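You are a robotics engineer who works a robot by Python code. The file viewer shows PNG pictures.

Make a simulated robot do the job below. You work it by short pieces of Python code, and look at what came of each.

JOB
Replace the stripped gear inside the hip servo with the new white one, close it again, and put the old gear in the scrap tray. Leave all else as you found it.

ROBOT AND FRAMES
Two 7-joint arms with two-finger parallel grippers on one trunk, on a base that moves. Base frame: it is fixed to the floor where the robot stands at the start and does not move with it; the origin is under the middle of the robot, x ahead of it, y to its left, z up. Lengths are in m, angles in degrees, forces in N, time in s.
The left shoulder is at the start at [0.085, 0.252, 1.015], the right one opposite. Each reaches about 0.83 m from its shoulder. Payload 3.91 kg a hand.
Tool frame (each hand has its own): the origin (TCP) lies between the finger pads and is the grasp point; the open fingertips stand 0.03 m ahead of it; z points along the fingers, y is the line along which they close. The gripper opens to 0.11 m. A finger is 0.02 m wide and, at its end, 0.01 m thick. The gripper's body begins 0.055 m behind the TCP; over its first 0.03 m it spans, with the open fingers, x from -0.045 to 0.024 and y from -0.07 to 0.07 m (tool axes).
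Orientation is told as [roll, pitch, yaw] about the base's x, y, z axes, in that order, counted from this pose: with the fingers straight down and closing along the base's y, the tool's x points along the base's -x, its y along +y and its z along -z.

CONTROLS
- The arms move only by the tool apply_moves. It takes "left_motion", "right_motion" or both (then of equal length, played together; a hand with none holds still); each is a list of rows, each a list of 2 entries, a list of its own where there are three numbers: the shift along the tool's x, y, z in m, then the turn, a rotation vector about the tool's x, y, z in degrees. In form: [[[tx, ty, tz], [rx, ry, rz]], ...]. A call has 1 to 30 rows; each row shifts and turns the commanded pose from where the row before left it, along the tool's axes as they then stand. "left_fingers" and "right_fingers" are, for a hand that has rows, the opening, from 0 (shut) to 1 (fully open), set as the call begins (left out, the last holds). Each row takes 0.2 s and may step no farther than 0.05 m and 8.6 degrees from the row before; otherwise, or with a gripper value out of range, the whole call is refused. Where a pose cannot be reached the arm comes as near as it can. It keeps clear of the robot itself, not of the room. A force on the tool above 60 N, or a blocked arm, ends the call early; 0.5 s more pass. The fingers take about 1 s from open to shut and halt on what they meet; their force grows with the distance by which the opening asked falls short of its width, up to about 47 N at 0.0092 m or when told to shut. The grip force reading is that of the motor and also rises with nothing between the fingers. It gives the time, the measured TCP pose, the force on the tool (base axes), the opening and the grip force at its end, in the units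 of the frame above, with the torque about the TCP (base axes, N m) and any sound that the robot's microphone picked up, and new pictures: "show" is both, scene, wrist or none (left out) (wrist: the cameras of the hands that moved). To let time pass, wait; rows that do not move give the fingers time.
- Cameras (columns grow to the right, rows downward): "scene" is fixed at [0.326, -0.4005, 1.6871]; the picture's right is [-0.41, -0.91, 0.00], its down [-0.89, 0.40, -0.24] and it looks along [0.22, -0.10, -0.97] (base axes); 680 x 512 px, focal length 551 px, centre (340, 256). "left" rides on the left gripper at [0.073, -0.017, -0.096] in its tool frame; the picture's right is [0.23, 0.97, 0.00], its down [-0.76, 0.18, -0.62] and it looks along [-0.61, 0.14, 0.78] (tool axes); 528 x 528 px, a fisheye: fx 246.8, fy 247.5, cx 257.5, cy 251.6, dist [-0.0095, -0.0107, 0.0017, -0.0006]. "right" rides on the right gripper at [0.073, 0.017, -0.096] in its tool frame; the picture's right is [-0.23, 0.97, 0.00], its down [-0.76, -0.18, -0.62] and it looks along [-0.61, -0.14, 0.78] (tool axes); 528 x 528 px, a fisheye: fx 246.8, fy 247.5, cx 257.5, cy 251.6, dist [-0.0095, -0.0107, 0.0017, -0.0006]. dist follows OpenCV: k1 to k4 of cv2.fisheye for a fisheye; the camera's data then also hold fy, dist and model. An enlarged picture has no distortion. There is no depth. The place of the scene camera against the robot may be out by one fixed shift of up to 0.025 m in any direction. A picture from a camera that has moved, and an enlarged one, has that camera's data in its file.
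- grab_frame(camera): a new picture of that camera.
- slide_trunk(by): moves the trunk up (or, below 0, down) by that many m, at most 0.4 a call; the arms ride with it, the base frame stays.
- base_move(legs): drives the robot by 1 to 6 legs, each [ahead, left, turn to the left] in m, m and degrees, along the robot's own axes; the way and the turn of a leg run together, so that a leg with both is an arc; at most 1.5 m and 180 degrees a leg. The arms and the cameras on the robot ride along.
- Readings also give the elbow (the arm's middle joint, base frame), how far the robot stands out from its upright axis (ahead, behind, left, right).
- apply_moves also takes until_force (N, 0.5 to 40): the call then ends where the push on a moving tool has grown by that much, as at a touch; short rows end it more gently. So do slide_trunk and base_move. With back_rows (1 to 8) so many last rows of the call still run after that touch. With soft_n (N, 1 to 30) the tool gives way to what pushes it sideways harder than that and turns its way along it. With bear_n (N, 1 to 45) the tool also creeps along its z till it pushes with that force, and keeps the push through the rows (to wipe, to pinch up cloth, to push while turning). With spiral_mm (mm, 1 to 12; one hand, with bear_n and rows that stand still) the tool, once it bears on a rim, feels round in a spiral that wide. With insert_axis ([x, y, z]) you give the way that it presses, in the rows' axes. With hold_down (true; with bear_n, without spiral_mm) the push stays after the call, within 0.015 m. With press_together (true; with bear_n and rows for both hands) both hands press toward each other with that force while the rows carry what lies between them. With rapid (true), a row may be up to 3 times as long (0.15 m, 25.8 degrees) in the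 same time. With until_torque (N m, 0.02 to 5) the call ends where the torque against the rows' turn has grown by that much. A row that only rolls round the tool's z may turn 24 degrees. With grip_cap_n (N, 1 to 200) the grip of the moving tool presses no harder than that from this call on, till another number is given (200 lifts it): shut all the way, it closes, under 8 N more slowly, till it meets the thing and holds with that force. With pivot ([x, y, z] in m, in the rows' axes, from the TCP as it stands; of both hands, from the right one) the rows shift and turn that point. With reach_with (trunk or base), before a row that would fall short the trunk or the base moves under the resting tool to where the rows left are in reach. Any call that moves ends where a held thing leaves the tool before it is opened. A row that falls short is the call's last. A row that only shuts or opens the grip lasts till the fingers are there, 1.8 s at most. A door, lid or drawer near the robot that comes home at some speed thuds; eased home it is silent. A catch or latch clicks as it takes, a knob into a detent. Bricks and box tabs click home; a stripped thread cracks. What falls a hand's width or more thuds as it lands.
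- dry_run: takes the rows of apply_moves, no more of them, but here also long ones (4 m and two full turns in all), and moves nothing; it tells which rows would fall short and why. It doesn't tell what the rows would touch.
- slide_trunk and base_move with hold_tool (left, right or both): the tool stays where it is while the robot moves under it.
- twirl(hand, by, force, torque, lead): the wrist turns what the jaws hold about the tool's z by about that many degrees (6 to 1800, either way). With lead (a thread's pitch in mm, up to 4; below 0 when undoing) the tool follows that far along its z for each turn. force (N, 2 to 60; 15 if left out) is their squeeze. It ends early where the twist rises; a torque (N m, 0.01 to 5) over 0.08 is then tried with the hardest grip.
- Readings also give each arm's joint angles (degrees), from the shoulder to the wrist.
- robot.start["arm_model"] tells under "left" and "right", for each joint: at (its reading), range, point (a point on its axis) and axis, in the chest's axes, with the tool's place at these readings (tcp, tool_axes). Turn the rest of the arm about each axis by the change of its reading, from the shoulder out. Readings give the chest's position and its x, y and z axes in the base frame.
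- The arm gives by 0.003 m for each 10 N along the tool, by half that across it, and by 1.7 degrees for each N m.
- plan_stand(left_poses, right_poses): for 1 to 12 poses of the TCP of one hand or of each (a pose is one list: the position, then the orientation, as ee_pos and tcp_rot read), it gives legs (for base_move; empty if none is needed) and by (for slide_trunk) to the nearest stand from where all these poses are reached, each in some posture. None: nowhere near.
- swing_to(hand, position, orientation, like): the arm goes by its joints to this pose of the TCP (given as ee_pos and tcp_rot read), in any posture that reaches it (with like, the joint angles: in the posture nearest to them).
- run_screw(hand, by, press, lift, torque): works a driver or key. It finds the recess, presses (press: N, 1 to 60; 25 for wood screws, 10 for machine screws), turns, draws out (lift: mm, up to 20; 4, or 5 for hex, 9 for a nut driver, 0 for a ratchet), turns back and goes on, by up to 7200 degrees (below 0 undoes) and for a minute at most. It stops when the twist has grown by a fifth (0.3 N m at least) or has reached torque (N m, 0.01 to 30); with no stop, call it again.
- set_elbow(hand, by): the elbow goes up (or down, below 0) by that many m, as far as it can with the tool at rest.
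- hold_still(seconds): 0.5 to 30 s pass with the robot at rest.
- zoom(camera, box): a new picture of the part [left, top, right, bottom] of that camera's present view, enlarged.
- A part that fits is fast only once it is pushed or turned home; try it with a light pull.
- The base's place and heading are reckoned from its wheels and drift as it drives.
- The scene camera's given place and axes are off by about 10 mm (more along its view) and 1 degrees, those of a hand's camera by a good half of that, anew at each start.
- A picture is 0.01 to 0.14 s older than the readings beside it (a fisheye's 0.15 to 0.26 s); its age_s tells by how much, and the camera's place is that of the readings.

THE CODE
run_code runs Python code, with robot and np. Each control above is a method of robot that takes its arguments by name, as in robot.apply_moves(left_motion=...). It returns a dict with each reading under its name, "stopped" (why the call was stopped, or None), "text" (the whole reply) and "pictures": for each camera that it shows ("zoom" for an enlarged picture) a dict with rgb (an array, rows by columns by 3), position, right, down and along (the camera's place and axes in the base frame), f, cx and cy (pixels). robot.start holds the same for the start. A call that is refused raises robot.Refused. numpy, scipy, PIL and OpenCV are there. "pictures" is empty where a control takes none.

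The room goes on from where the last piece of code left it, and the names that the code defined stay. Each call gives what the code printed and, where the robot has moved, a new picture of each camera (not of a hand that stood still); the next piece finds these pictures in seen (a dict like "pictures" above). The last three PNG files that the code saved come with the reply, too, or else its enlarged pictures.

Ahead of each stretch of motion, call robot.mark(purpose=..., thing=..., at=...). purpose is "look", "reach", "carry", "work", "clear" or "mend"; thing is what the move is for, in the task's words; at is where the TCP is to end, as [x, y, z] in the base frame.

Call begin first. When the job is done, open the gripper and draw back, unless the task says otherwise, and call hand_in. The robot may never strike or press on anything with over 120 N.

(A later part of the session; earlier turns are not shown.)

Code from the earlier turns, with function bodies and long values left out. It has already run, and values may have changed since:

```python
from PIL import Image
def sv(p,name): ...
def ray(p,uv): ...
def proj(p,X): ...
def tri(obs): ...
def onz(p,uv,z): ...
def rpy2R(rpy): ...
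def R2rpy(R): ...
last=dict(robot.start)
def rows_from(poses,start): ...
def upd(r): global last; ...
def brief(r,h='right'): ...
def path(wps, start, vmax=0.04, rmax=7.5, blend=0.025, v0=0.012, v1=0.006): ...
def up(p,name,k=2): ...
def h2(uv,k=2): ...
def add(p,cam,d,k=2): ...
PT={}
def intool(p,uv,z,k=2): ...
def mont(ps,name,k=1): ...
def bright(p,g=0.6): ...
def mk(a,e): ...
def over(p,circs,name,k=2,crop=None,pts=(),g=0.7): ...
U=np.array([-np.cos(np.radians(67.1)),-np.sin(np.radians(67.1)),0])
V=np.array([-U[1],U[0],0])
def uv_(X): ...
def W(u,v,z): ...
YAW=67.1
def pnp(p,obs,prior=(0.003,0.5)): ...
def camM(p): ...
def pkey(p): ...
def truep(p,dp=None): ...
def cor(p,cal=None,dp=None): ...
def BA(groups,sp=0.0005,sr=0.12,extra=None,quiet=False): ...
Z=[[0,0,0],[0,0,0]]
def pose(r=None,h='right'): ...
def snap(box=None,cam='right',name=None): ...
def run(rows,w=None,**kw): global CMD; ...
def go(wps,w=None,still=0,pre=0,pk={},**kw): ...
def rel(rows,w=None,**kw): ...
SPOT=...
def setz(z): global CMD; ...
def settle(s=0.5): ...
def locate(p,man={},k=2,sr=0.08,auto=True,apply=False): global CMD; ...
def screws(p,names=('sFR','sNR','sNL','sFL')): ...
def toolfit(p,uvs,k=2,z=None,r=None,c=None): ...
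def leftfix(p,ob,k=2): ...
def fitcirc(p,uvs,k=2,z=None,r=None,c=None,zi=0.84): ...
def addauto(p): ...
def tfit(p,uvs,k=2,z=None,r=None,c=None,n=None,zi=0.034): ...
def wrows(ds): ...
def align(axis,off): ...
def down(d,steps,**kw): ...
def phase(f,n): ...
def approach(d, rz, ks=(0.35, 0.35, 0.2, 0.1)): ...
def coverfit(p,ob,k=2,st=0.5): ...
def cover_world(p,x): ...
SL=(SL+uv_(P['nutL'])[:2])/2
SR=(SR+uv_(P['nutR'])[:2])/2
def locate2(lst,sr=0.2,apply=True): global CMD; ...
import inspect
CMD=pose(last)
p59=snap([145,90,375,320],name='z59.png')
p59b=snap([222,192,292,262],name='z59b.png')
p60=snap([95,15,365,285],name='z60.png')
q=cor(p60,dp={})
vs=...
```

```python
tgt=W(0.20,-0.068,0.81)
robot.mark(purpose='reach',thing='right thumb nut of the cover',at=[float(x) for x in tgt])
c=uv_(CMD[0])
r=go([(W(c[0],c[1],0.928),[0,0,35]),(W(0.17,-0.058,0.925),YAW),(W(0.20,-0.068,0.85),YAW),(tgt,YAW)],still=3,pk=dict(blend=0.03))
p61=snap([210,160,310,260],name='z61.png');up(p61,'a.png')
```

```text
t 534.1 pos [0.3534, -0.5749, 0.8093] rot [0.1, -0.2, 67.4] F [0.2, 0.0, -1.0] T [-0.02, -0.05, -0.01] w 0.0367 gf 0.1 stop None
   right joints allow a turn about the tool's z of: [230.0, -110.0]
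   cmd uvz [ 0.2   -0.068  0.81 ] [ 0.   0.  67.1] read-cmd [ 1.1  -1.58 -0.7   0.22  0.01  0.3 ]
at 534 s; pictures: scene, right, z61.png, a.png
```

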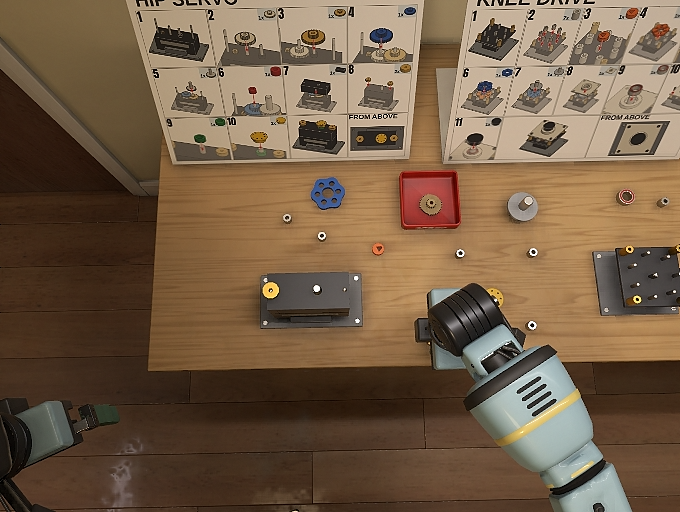

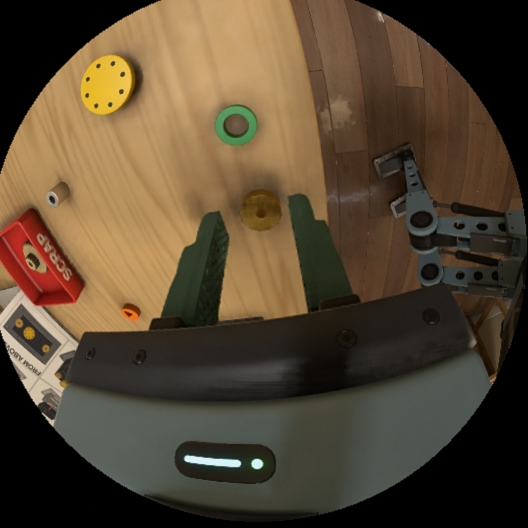

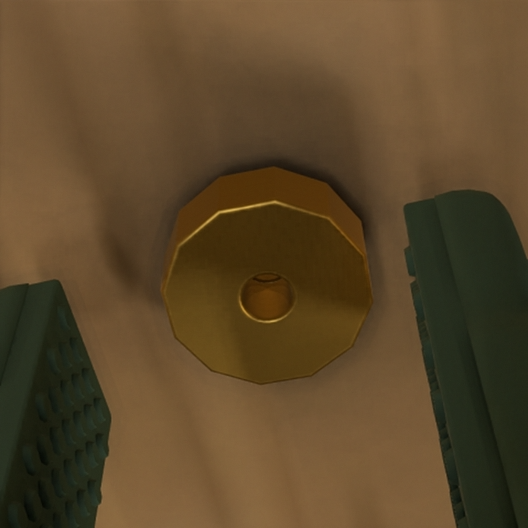

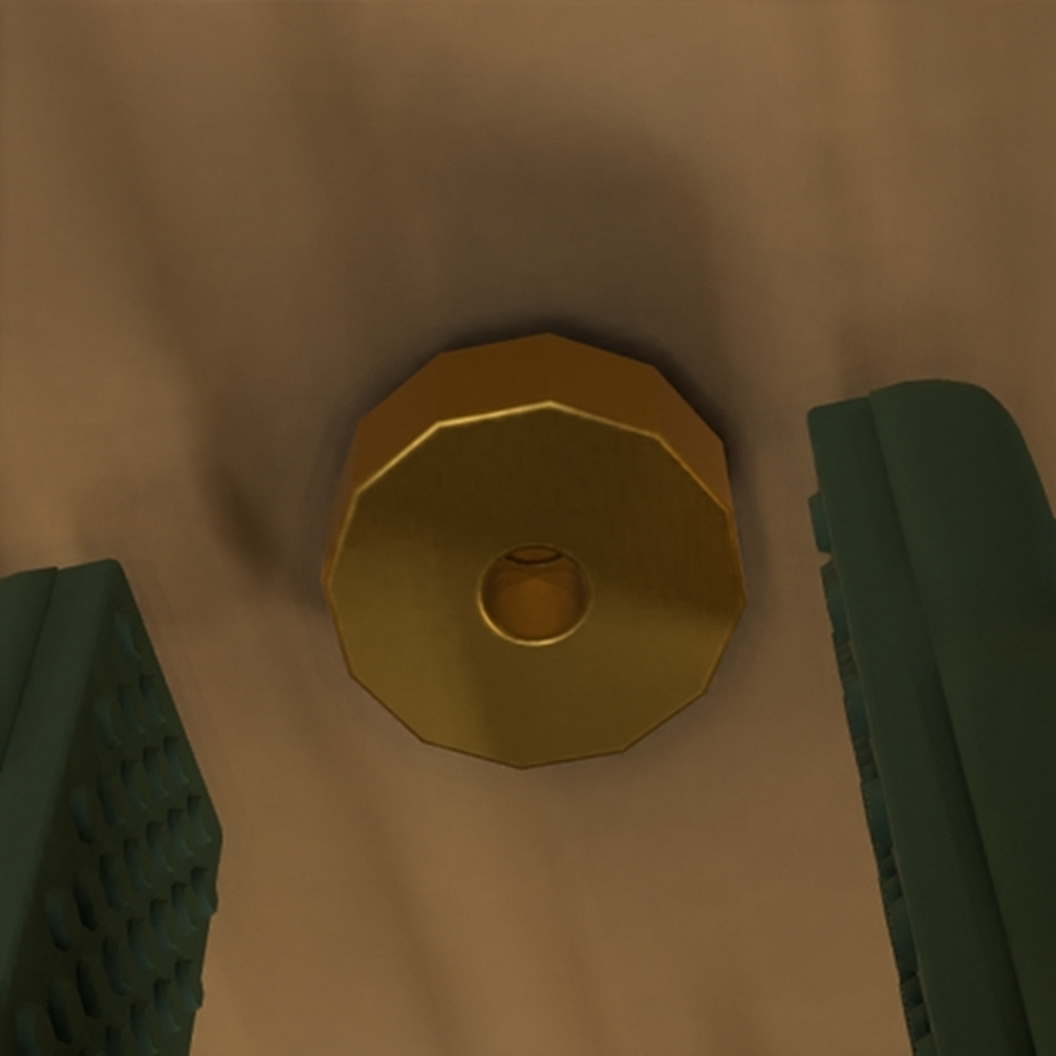

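```python
vs=[(550,403),(659,437),(727,511),(745,603),(706,692),(624,751),(523,768),(423,741),(350,675),(327,584),(357,493),(439,425)]
print(tfit(p61,vs,z=0.0385,n=12));print(tfit(p61,vs,r=0.0126,n=12))
```

```text
{'x': -2.75, 'y': 1.68, 'z': 38.5, 'r': 12.46, 'rms': 0.046, 'phase': 13.42, 'q': 0.99}
{'x': -3.55, 'y': 1.51, 'z': 39.9, 'r': 12.6, 'rms': 0.046, 'phase': 13.42, 'q': 0.99}
at 534 s; pictures: none, as the robot has not moved
```

```python
t,R=CMD;d=(-0.003,0.0016,0.0163)
robot.mark(purpose='reach',thing='right thumb nut of the cover',at=[float(x) for x in t+R@np.array(d)])
r=approach(d,0)
r=rel([Z,Z,Z],w=0,grip_cap_n=20)
p62=snap([215,175,300,260],name='z62.png');up(p62,'a.png')
```

```text
t 535.2 pos [0.3522, -0.5716, 0.7932] rot [0.0, -0.2, 67.4] F [-0.5, -0.3, -0.1] T [0.0, -0.01, -0.01] w 0.0367 gf 0.1 stop None
   right joints allow a turn about the tool's z of: [230.0, -110.0]
   cmd uvz [ 0.197  -0.0696  0.7937] [ 0.   0.  67.1] read-cmd [ 0.21 -1.67 -0.5   0.18 -0.08  0.3 ]
t 536.7 pos [0.3522, -0.5717, 0.7931] rot [0.0, -0.2, 67.4] F [-0.1, 0.4, 0.0] T [-0.02, 0.01, 0.01] w 0.0232 gf 17.6 stop None
   right joints allow a turn about the tool's z of: [230.0, -110.0]
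   cmd uvz [ 0.197  -0.0696  0.7937] [ 0.   0.  67.1] read-cmd [ 0.21 -1.77 -0.6   0.18 -0.08  0.3 ]
at 537 s; pictures: scene, right, z62.png, a.png
```

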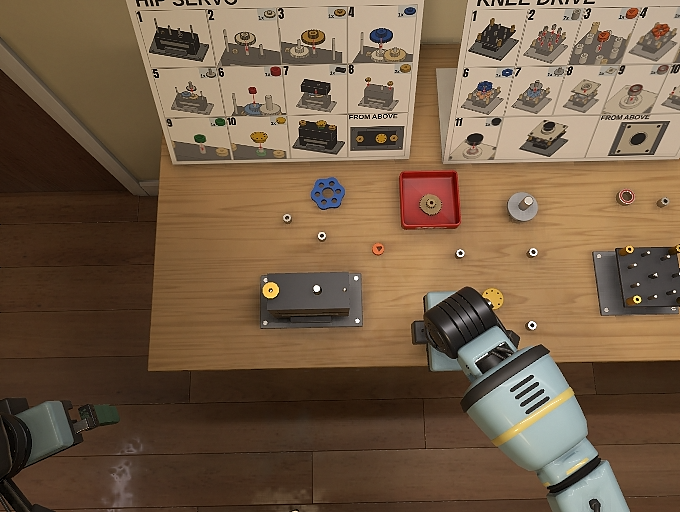

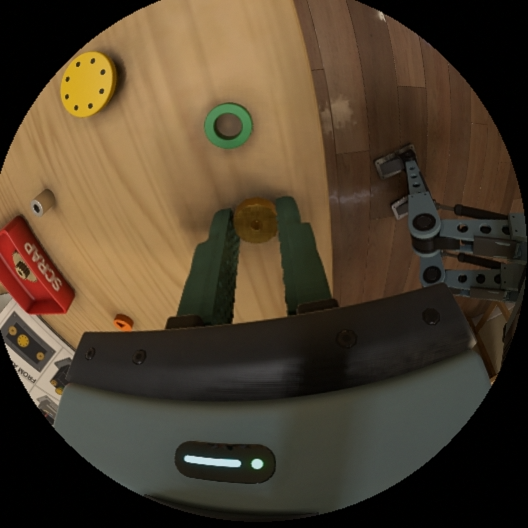

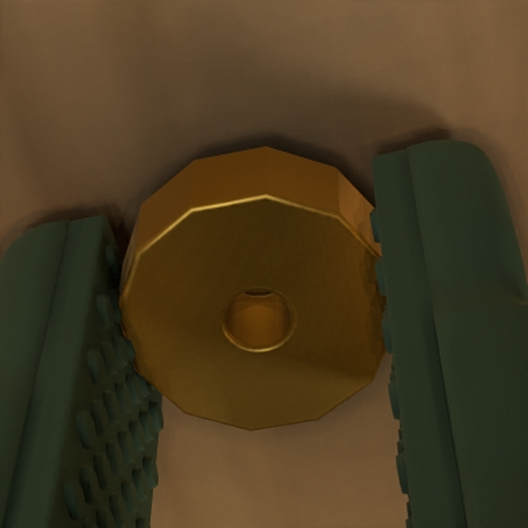

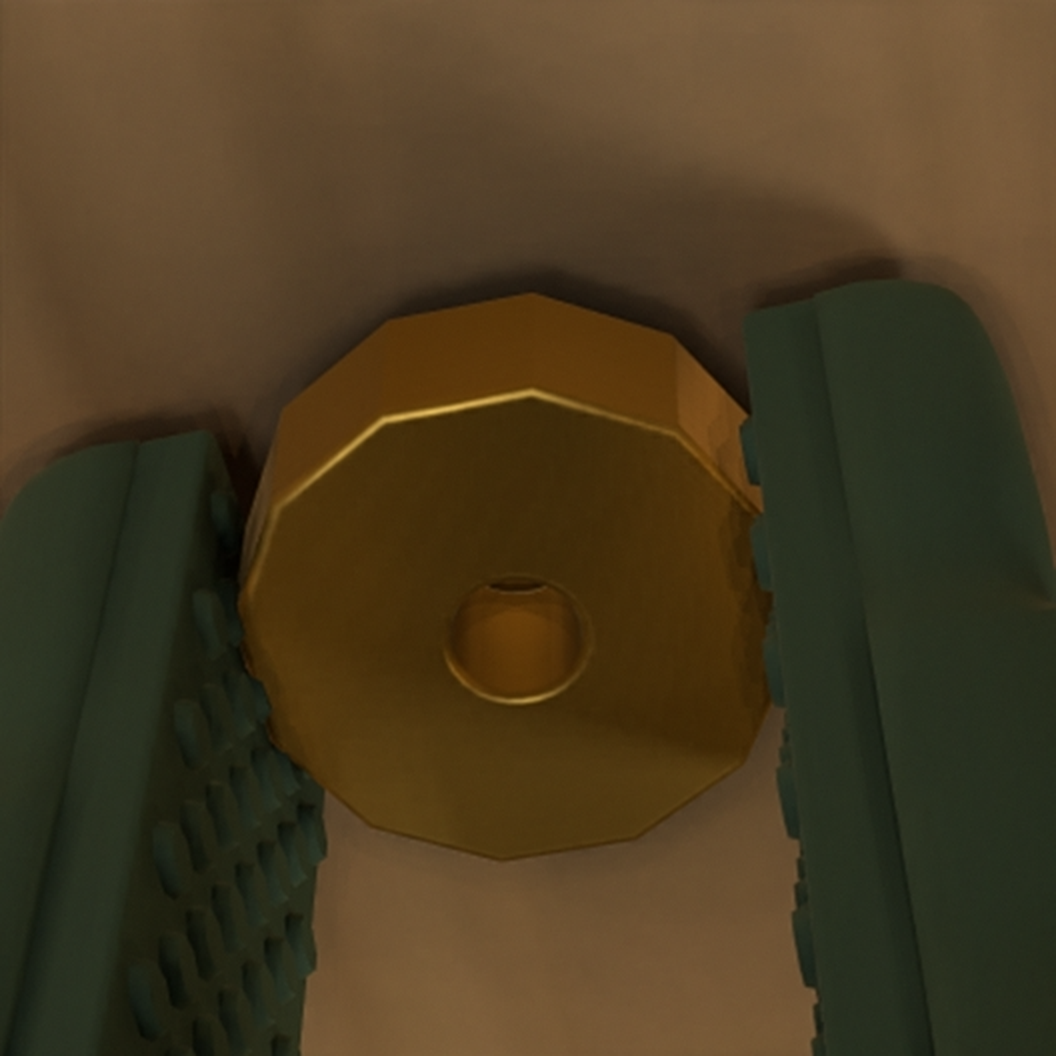

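```python
vs=[(532,392),(678,434),(742,762),(636,837),(503,860),(370,825),(279,505),(385,421)]
print(tfit(p62,vs,r=0.01255,n=12));print(tfit(p62,vs,z=0.0226,n=12))
tgt=W(SR[0]-0.001,SR[1]-0.0014,0.908)
robot.mark(purpose='carry',thing='right thumb nut of the cover',at=[float(x) for x in W(SR[0],SR[1],0.892)])
c=uv_(CMD[0])
r=go([(W(c[0],c[1],0.86),YAW),(W(0.14,-0.04,0.925),YAW),(W(SR[0]-0.001,SR[1]-0.0014,0.927),YAW),(tgt,YAW)],still=3,pk=dict(blend=0.03))
p63=snap([175,110,365,300],name='z63.png');up(p63,'a.png')
p63b=snap([215,175,300,260]);up(p63b,'b.png')
q=cor(p63,dp={})
for n in ('sFR','sNR','cFR','cNR','shaft'): print(n,np.round(proj(q,PT[n])*2-0.5,1))
locate(p63)
```

```text
{'x': -0.48, 'y': -0.43, 'z': 23.53, 'r': 12.55, 'rms': 0.048, 'phase': 13.34, 'q': 1.0}
{'x': 0.11, 'y': -0.29, 'z': 22.6, 'r': 12.45, 'rms': 0.048, 'phase': 13.34, 'q': 1.0}
t 539.2 pos [0.4694, -0.4655, 0.9081] rot [0.0, -0.2, 67.4] F [-0.5, -1.5, -0.6] T [0.02, -0.01, 0.03] w 0.0232 gf 17.3 stop None
   right joints allow a turn about the tool's z of: [210.0, -130.0]
   cmd uvz [ 0.0545 -0.0018  0.908 ] [ 0.   0.  67.1] read-cmd [-0.43 -0.43  0.1   0.18 -0.08  0.3 ]
sFR [231.7 289.3]
sNR [607.8 193.8]
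cFR [226.2 554.9]
cNR [632.3 465.6]
shaft [500.4 871.3]
locate ['sFR', 'sNR'] d uvz mm [-0.51  1.21 -1.07] deg [-0.   -0.01  0.04] rms px 0.33
at 539 s; pictures: scene, right, z63.png, a.png, b.png
```

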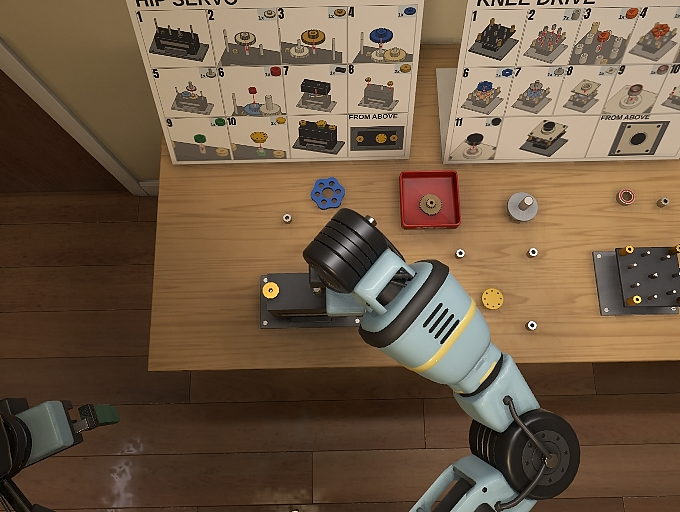

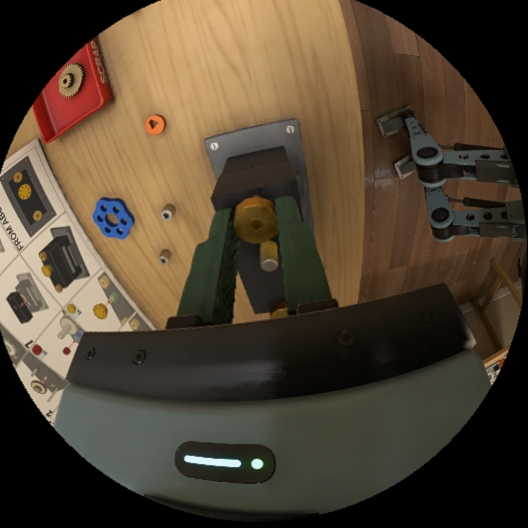

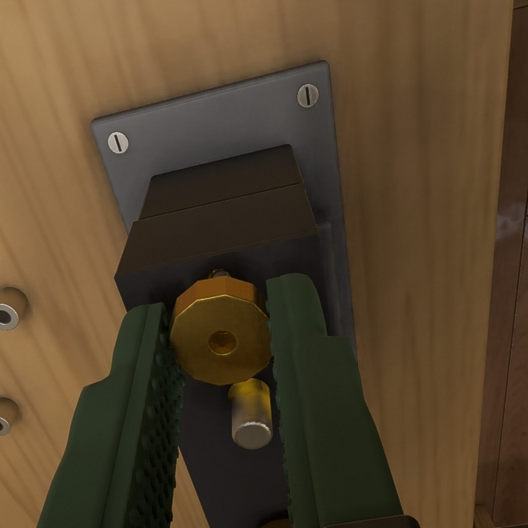

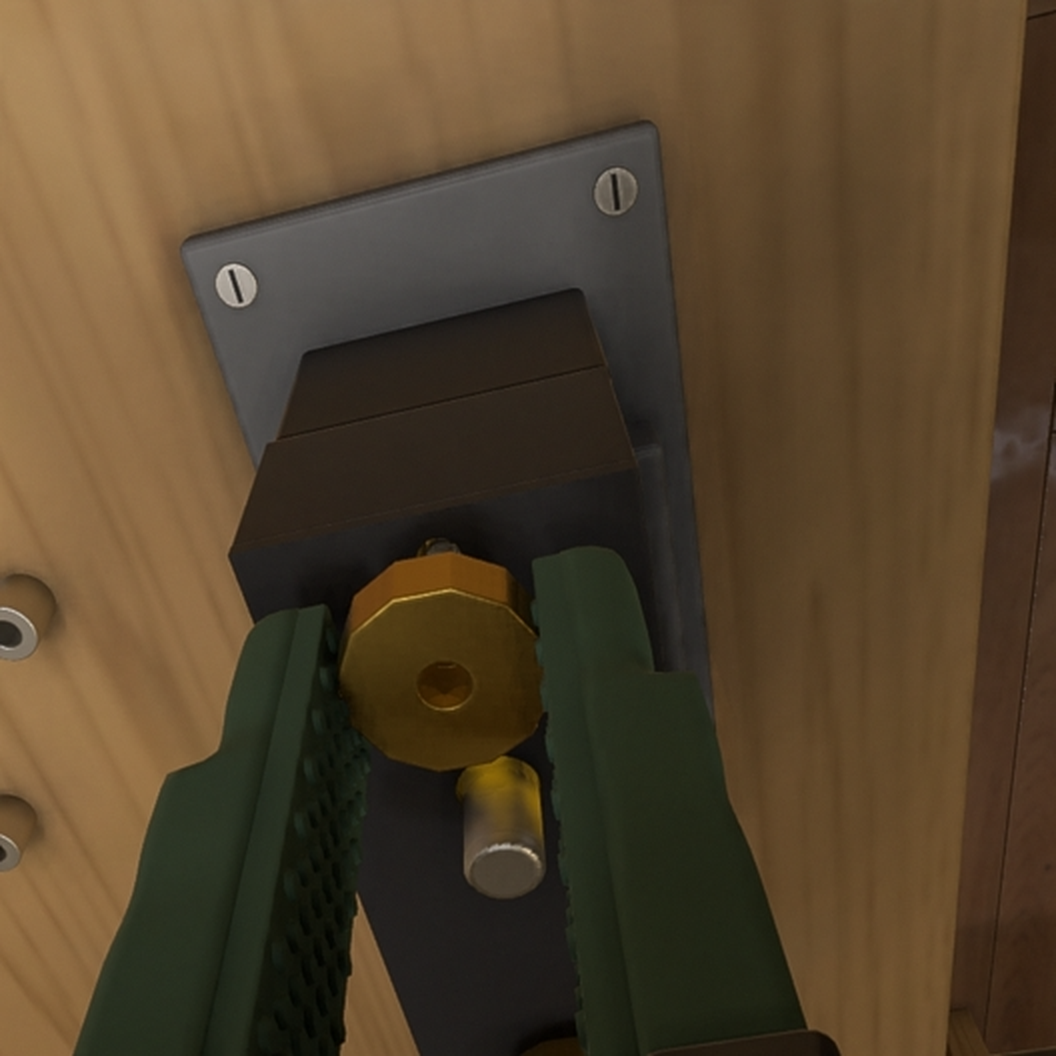

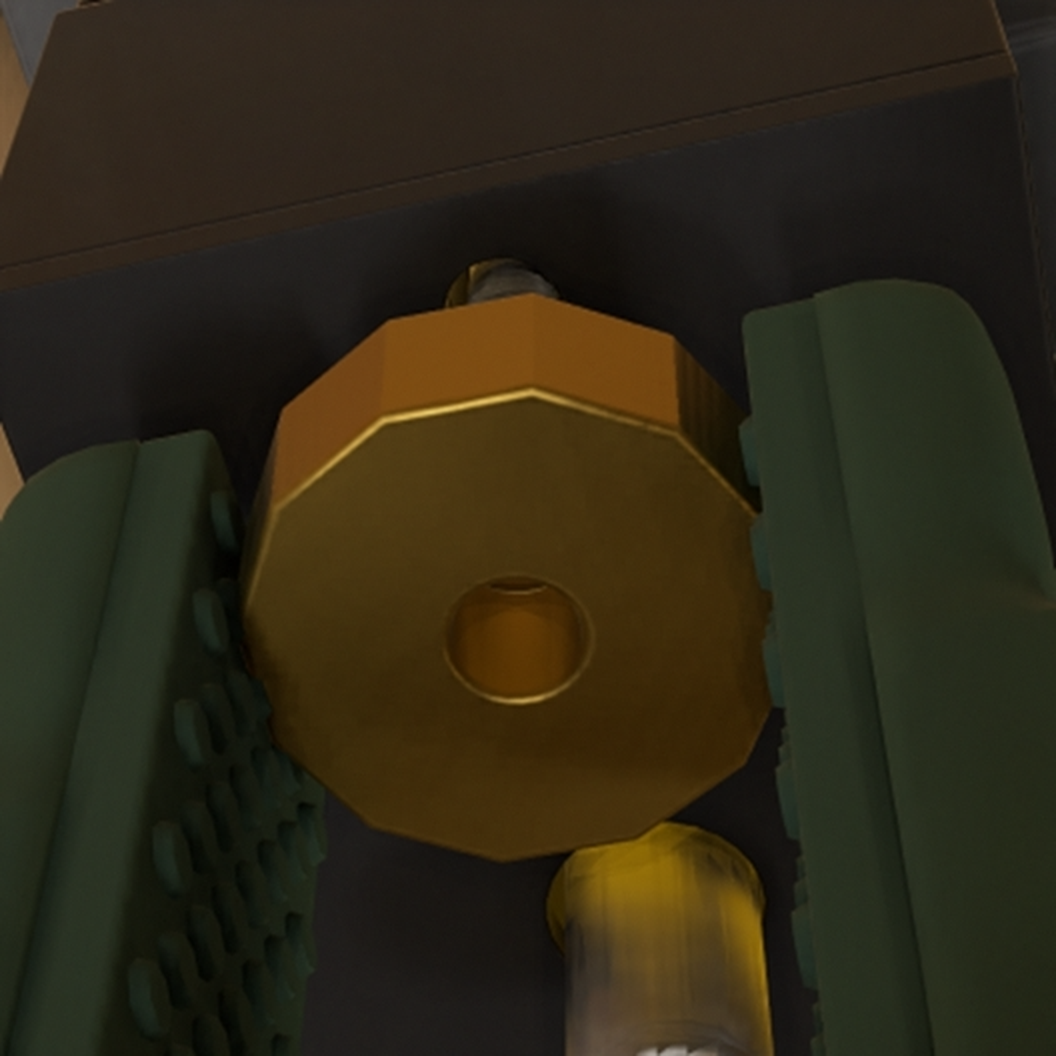

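```python
locate(p63,dict(shaft=(506,870),cFR=(229,555)),sr=0.15)
locate(p63,dict(shaft=(506,870)),sr=0.15,apply=True)
print(uv_(CMD[0]),R2rpy(CMD[1]))
OFF=(-0.0002,-0.0003,0.036)
d=align(SR,OFF)
p63b['tcp']=CMD
over(p63b,[(SR,0.003,0.854),(SR,0.0025,0.854)],'a.png')
pl=snap([25,160,70,205],cam='left',name='c.png')
```

```text
locate ['shaft', 'cFR', 'sFR', 'sNR'] d uvz mm [-0.26  0.7  -0.65] deg [ 0.   -0.18 -0.  ] rms px 0.59
locate ['shaft', 'sFR', 'sNR'] d uvz mm [-0.49  1.   -0.49] deg [-0.05 -0.05  0.12] rms px 0.25
[ 0.0541 -0.0008  0.9075] [-0.0648  0.0297 67.2215]
part at [ 0.0539 -0.0005  0.8715] correction uv mm 1.6744854691695603 0.062148162520988204
at 539 s; pictures: a.png, c.png
```

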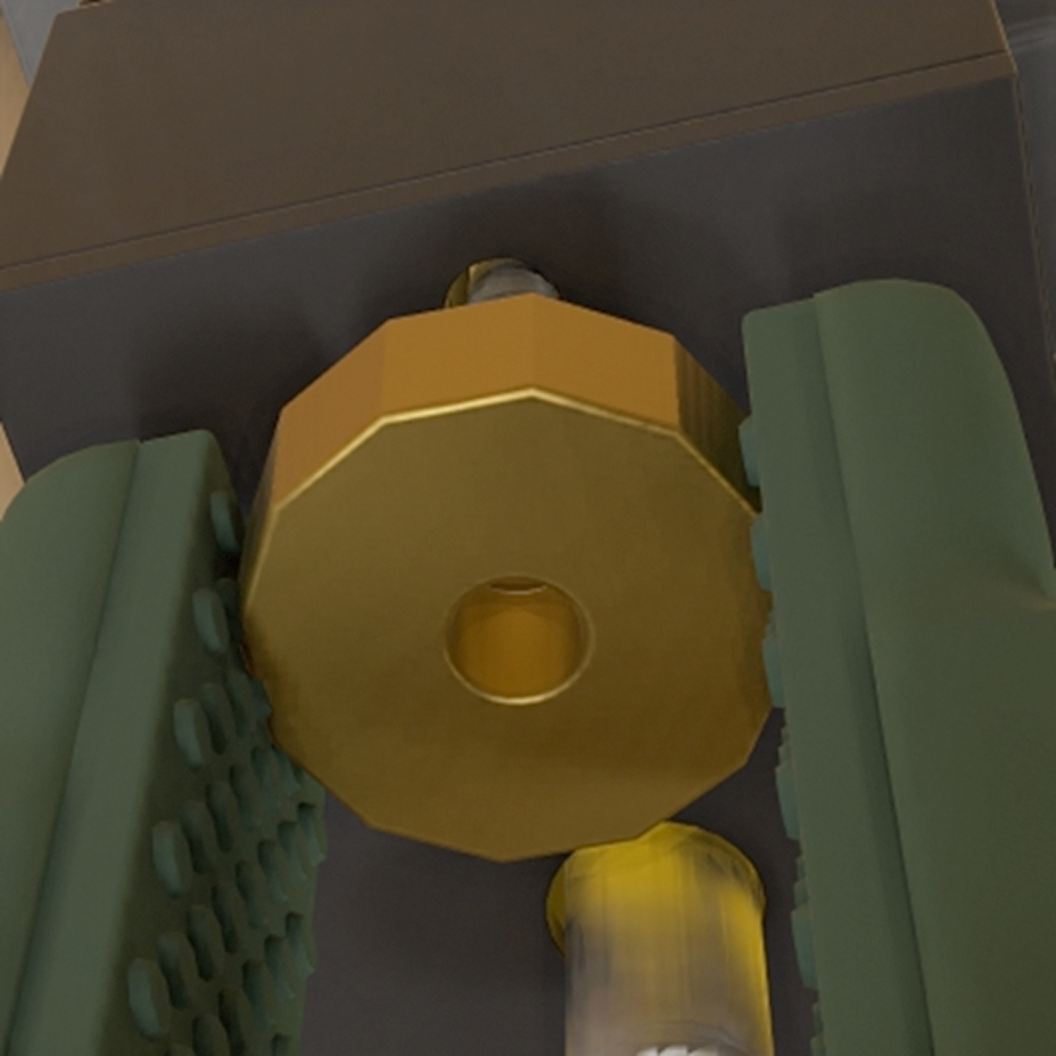

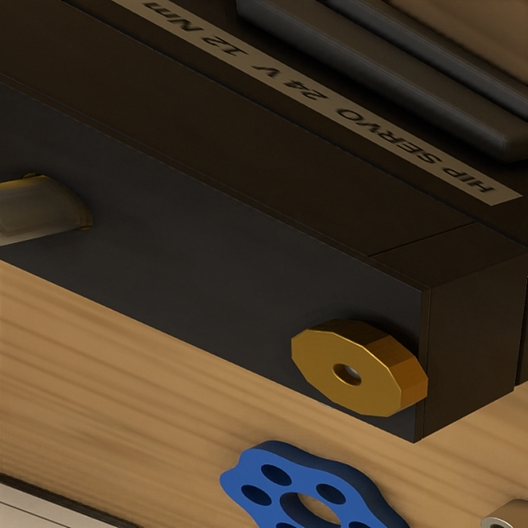

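```python
over(p63b,[(W(*SR,0),0.0025,0.854),(W(*SR,0),0.0025,0.858)],'a.png',crop=[380,180,640,440])
im=Image.open('a.png').resize((1040,1040),Image.BICUBIC);im.save('a.png')
```

```text
at 539 s; pictures: a.png
```

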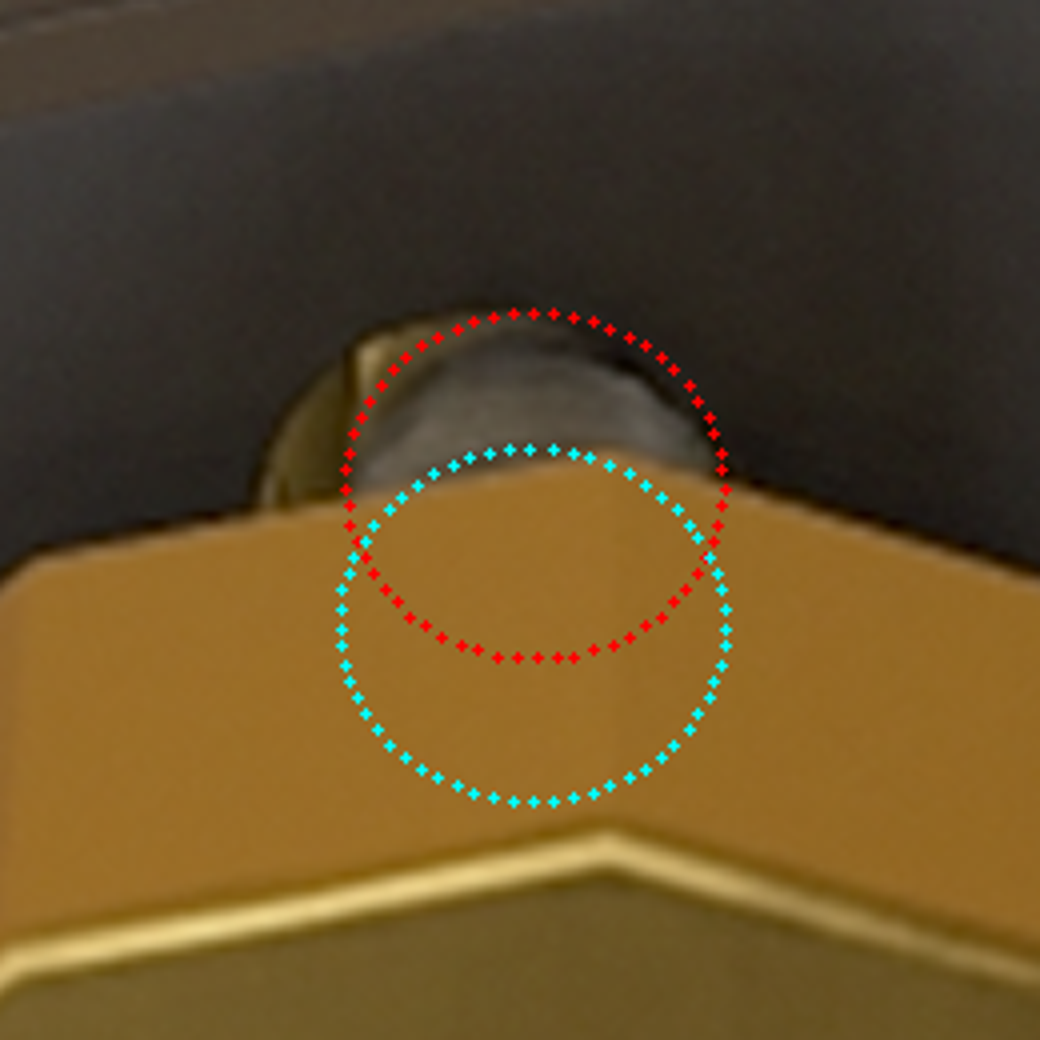

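```python
robot.mark(purpose='carry',thing='right thumb nut of the cover',at=[float(x) for x in W(SR[0],SR[1],0.892)])
r=down(d*0.95,[0.002,0.003,0.003,0.003,0.002,0.0015,0.001,0.001,0.001],until_force=3.5)
settle()
p64=snap([175,110,365,300],name='z64.png');up(p64,'a.png')
p64b=snap([215,175,300,260]);up(p64b,'b.png')
locate(p64)
```

```text
t 540.8 pos [0.4703, -0.4667, 0.8997] rot [0.0, -0.3, 67.4] F [1.0, 1.8, -0.9] T [0.05, -0.03, 0.01] w 0.0232 gf 18.4 stop stopped in row 6 (right hand): the force on the tool changed by as much as was asked; the commanded pose now lies on the row's line, as far along as the tool got
   right joints allow a turn about the tool's z of: [210.0, -130.0] | stopped in row 6 (right hand): the force on the tool changed by as much as was asked; the commanded pose now lies on the row's line, as far along as the tool got
   cmd uvz [ 0.0556 -0.0008  0.89  ] [-0.0648  0.0297 67.2215] read-cmd [-0.08 -0.21  9.69  0.33 -0.07  0.18]
   stopped at z 0.899105821260387
F [1.0, 1.5, 0.2] T [0.04, -0.03, 0.02] [0.4701, -0.4671, 0.9] w 0.0232
locate ['sFR', 'sNR'] d uvz mm [-0.13  0.2  -0.17] deg [-0.   -0.01  0.03] rms px 0.22
at 541 s; pictures: scene, right, z64.png, a.png, b.png
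```

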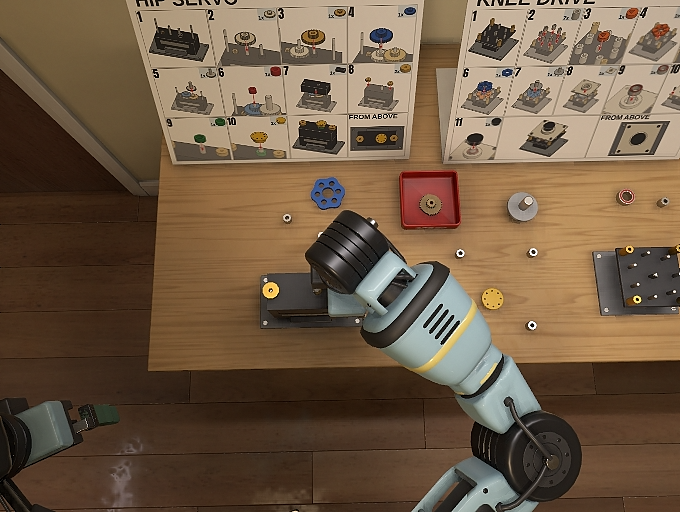

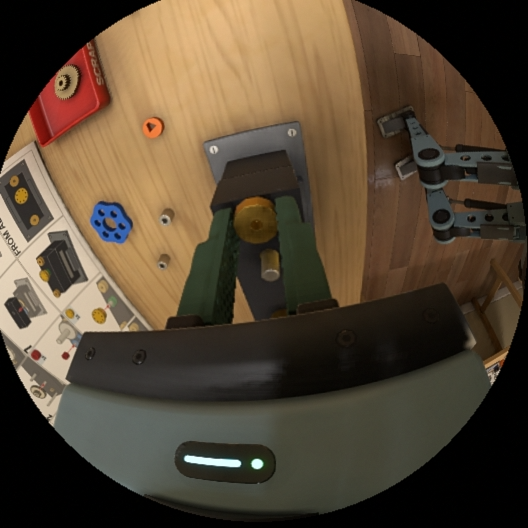

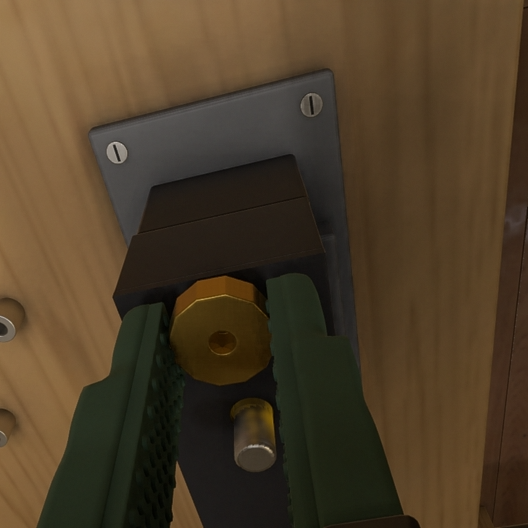

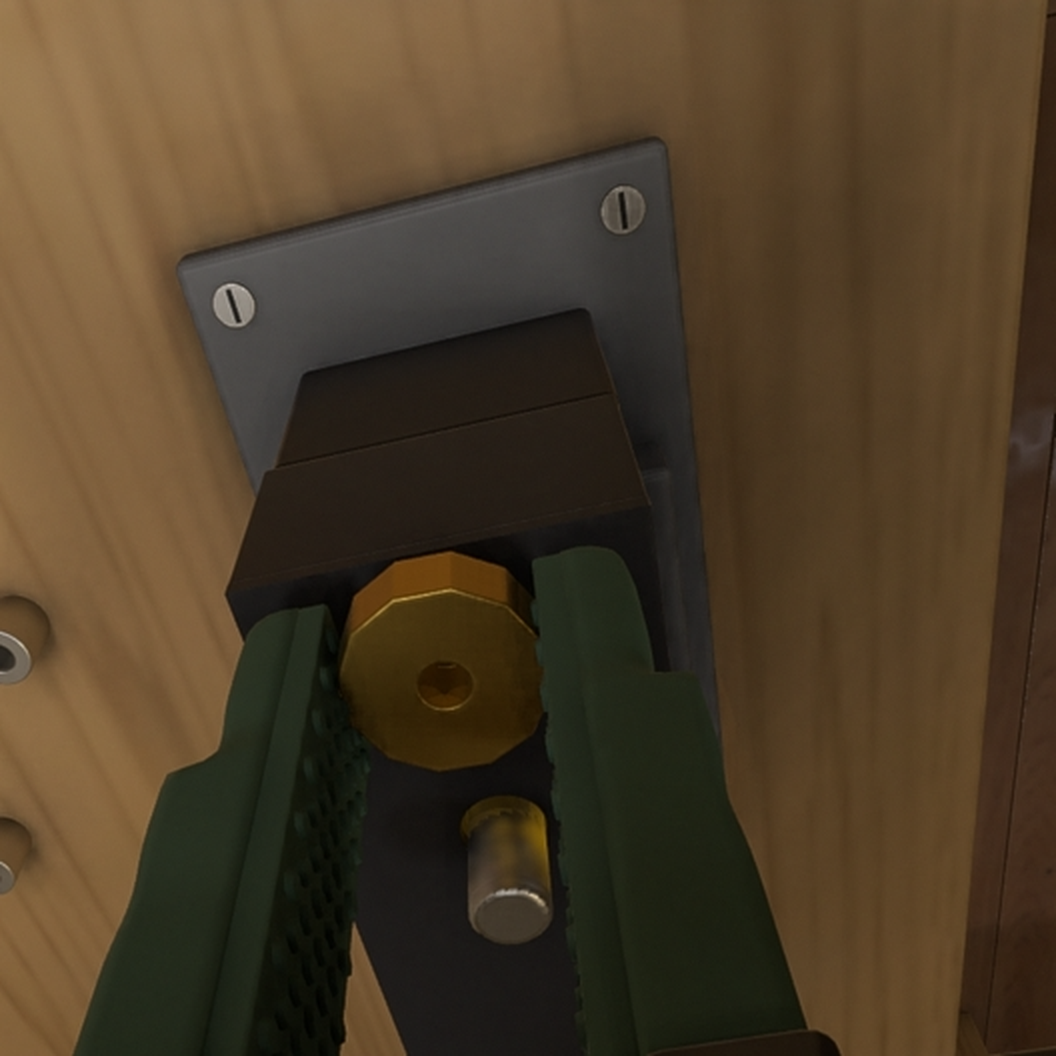

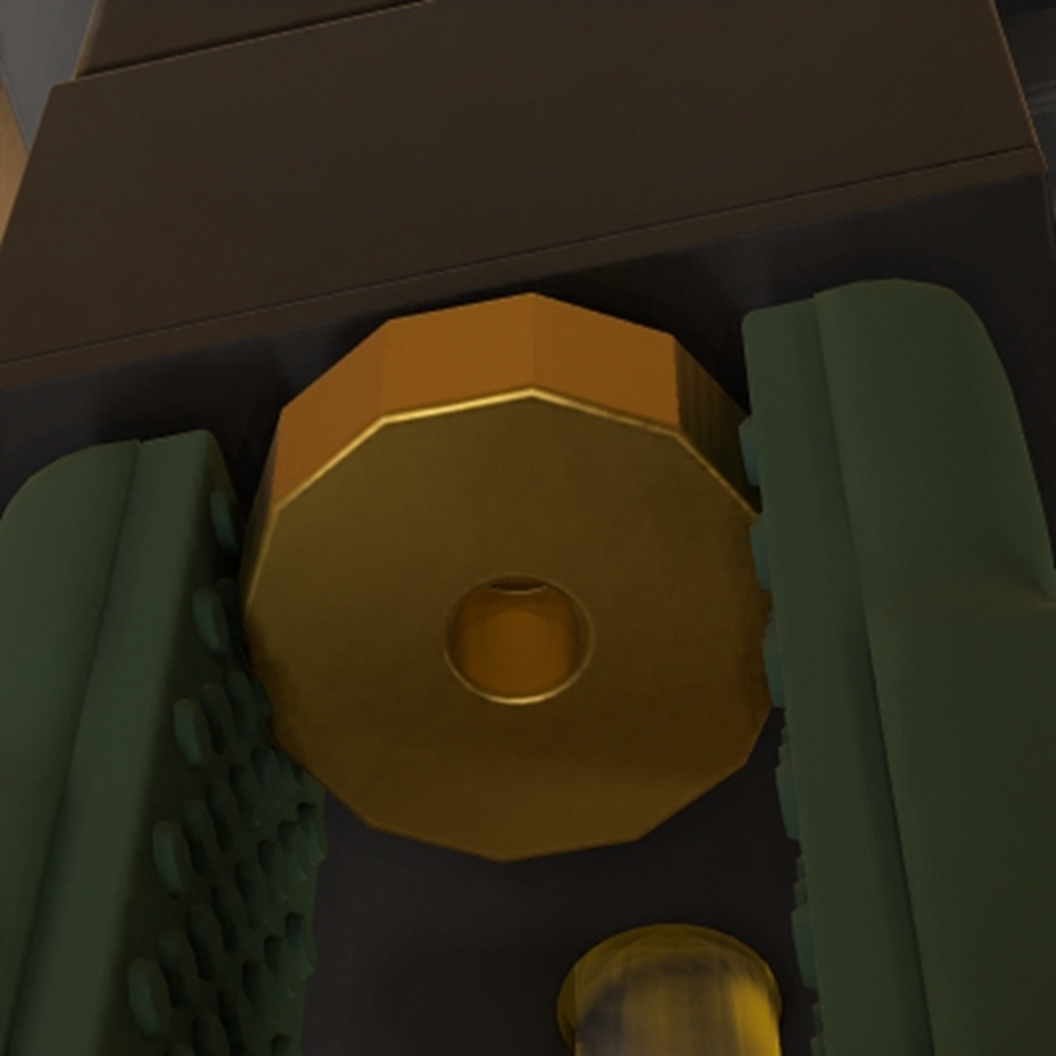

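```python
r=down(-0.00035*U+0.0001*V,[0.0015,0.002,0.0015,0.001,0.001,0.0008,0.0007],until_force=4.5)
settle()
p65=snap([175,110,365,300],name='z65.png')
p65b=snap([215,175,300,260]);up(p65b,'b.png')
locate(p65)
```

```text
t 543.5 pos [0.4699, -0.4648, 0.8929] rot [0.1, -0.5, 67.7] F [2.1, 3.7, 0.0] T [0.03, 0.03, -0.01] w 0.0232 gf 17.9 stop stopped in row 7 (right hand): the force on the tool changed by as much as was asked; the commanded pose now lies on the row's line, as far along as the tool got
   right joints allow a turn about the tool's z of: [210.0, -130.0] | stopped in row 7 (right hand): the force on the tool changed by as much as was asked; the commanded pose now lies on the row's line, as far along as the tool got
   cmd uvz [ 0.0553 -0.0007  0.8906] [-0.0648  0.0297 67.2215] read-cmd [-0.71  1.41  2.29  0.55 -0.05  0.48]
   stopped at z 0.8920058212603869
F [2.3, 3.5, 0.1] T [0.17, -0.07, 0.0] [0.4699, -0.4648, 0.8929] w 0.0232
locate ['sFR', 'sNR'] d uvz mm [-1.24 -0.04  0.04] deg [-0.   -0.01  0.04] rms px 0.3
at 544 s; pictures: scene, right, z65.png, b.png
```

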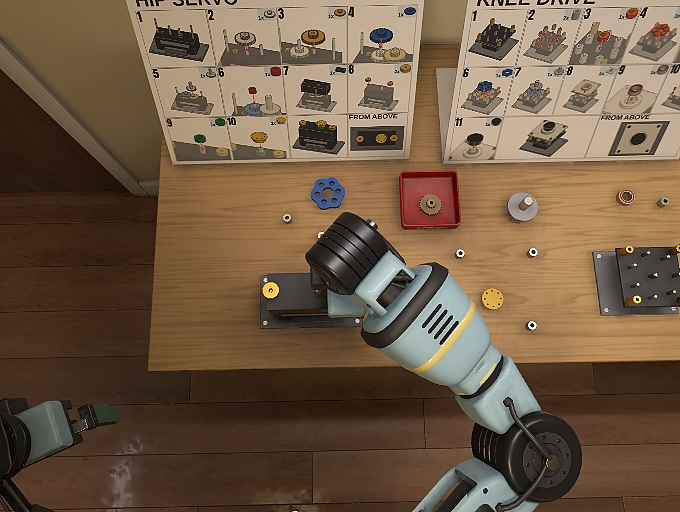

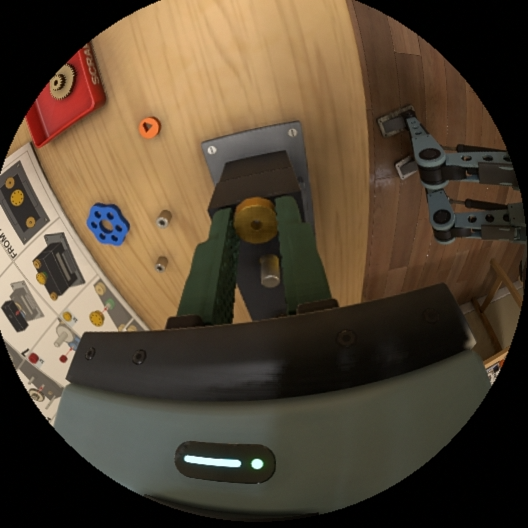

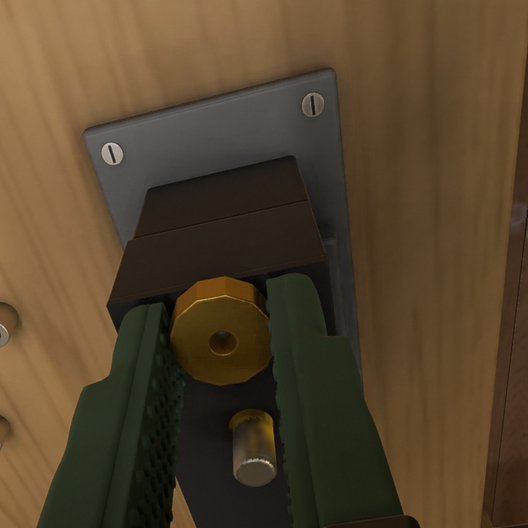

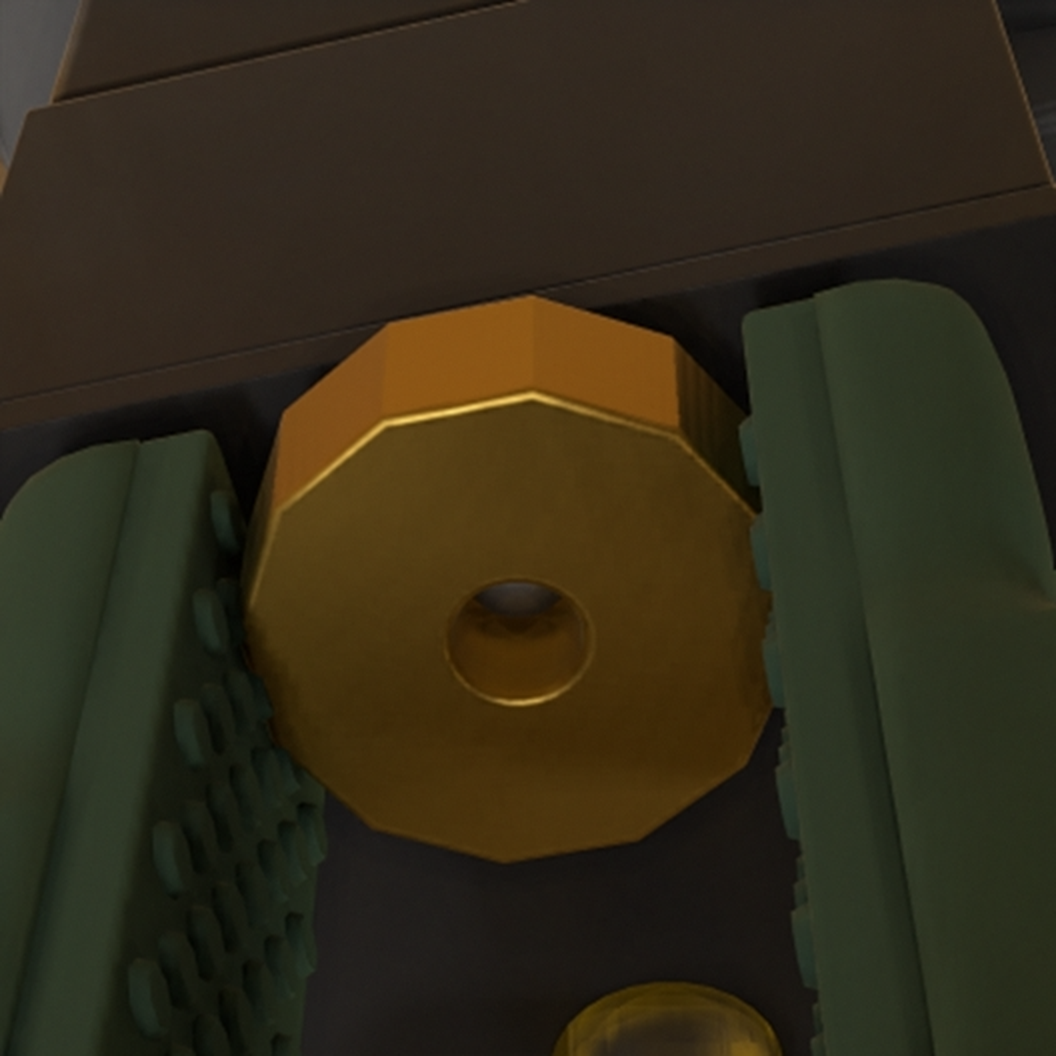

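```python
robot.mark(purpose='work',thing='right thumb nut of the cover',at=[float(x) for x in W(SR[0],SR[1],0.8885)])
r=run(wrows([-0.0007*U+0.0001*V])+[Z])
print(r['right_wrist_force'])
if np.linalg.norm(r['right_wrist_force'])<4:
    r=upd(robot.twirl(hand='right',by=1800,force=20,torque=0.3,lead=0.8));brief(r);print(r['right_joint angles'])
    CMD=pose(last)
p66=snap([215,175,300,260]);up(p66,'b.png')
```

```text
t 544.5 pos [0.4699, -0.4647, 0.8929] rot [0.0, -0.3, 67.2] F [1.7, 2.9, 0.2] T [0.16, -0.06, 0.01] w 0.0232 gf 17.6 stop None
   right joints allow a turn about the tool's z of: [210.0, -130.0]
   cmd uvz [ 0.0546 -0.0006  0.892 ] [-0.0648  0.0297 67.2215] read-cmd [-1.07  0.9   0.89  0.33 -0.07 -0.02]
[1.7, 2.9, 0.2]
t 611.7 pos [0.469, -0.4658, 0.8906] rot [0.5, 0.3, -123.2] F [-0.4, -0.2, -0.1] T [-0.03, 0.01, 0.01] w 0.0371 gf 0.1 stop None
   fingers rolled: 1270.0 | strokes: 8
[83.6, 68.7, -27.3, 103.5, 80.7, -115.1, 147.9]
at 612 s; pictures: scene, right, b.png
```

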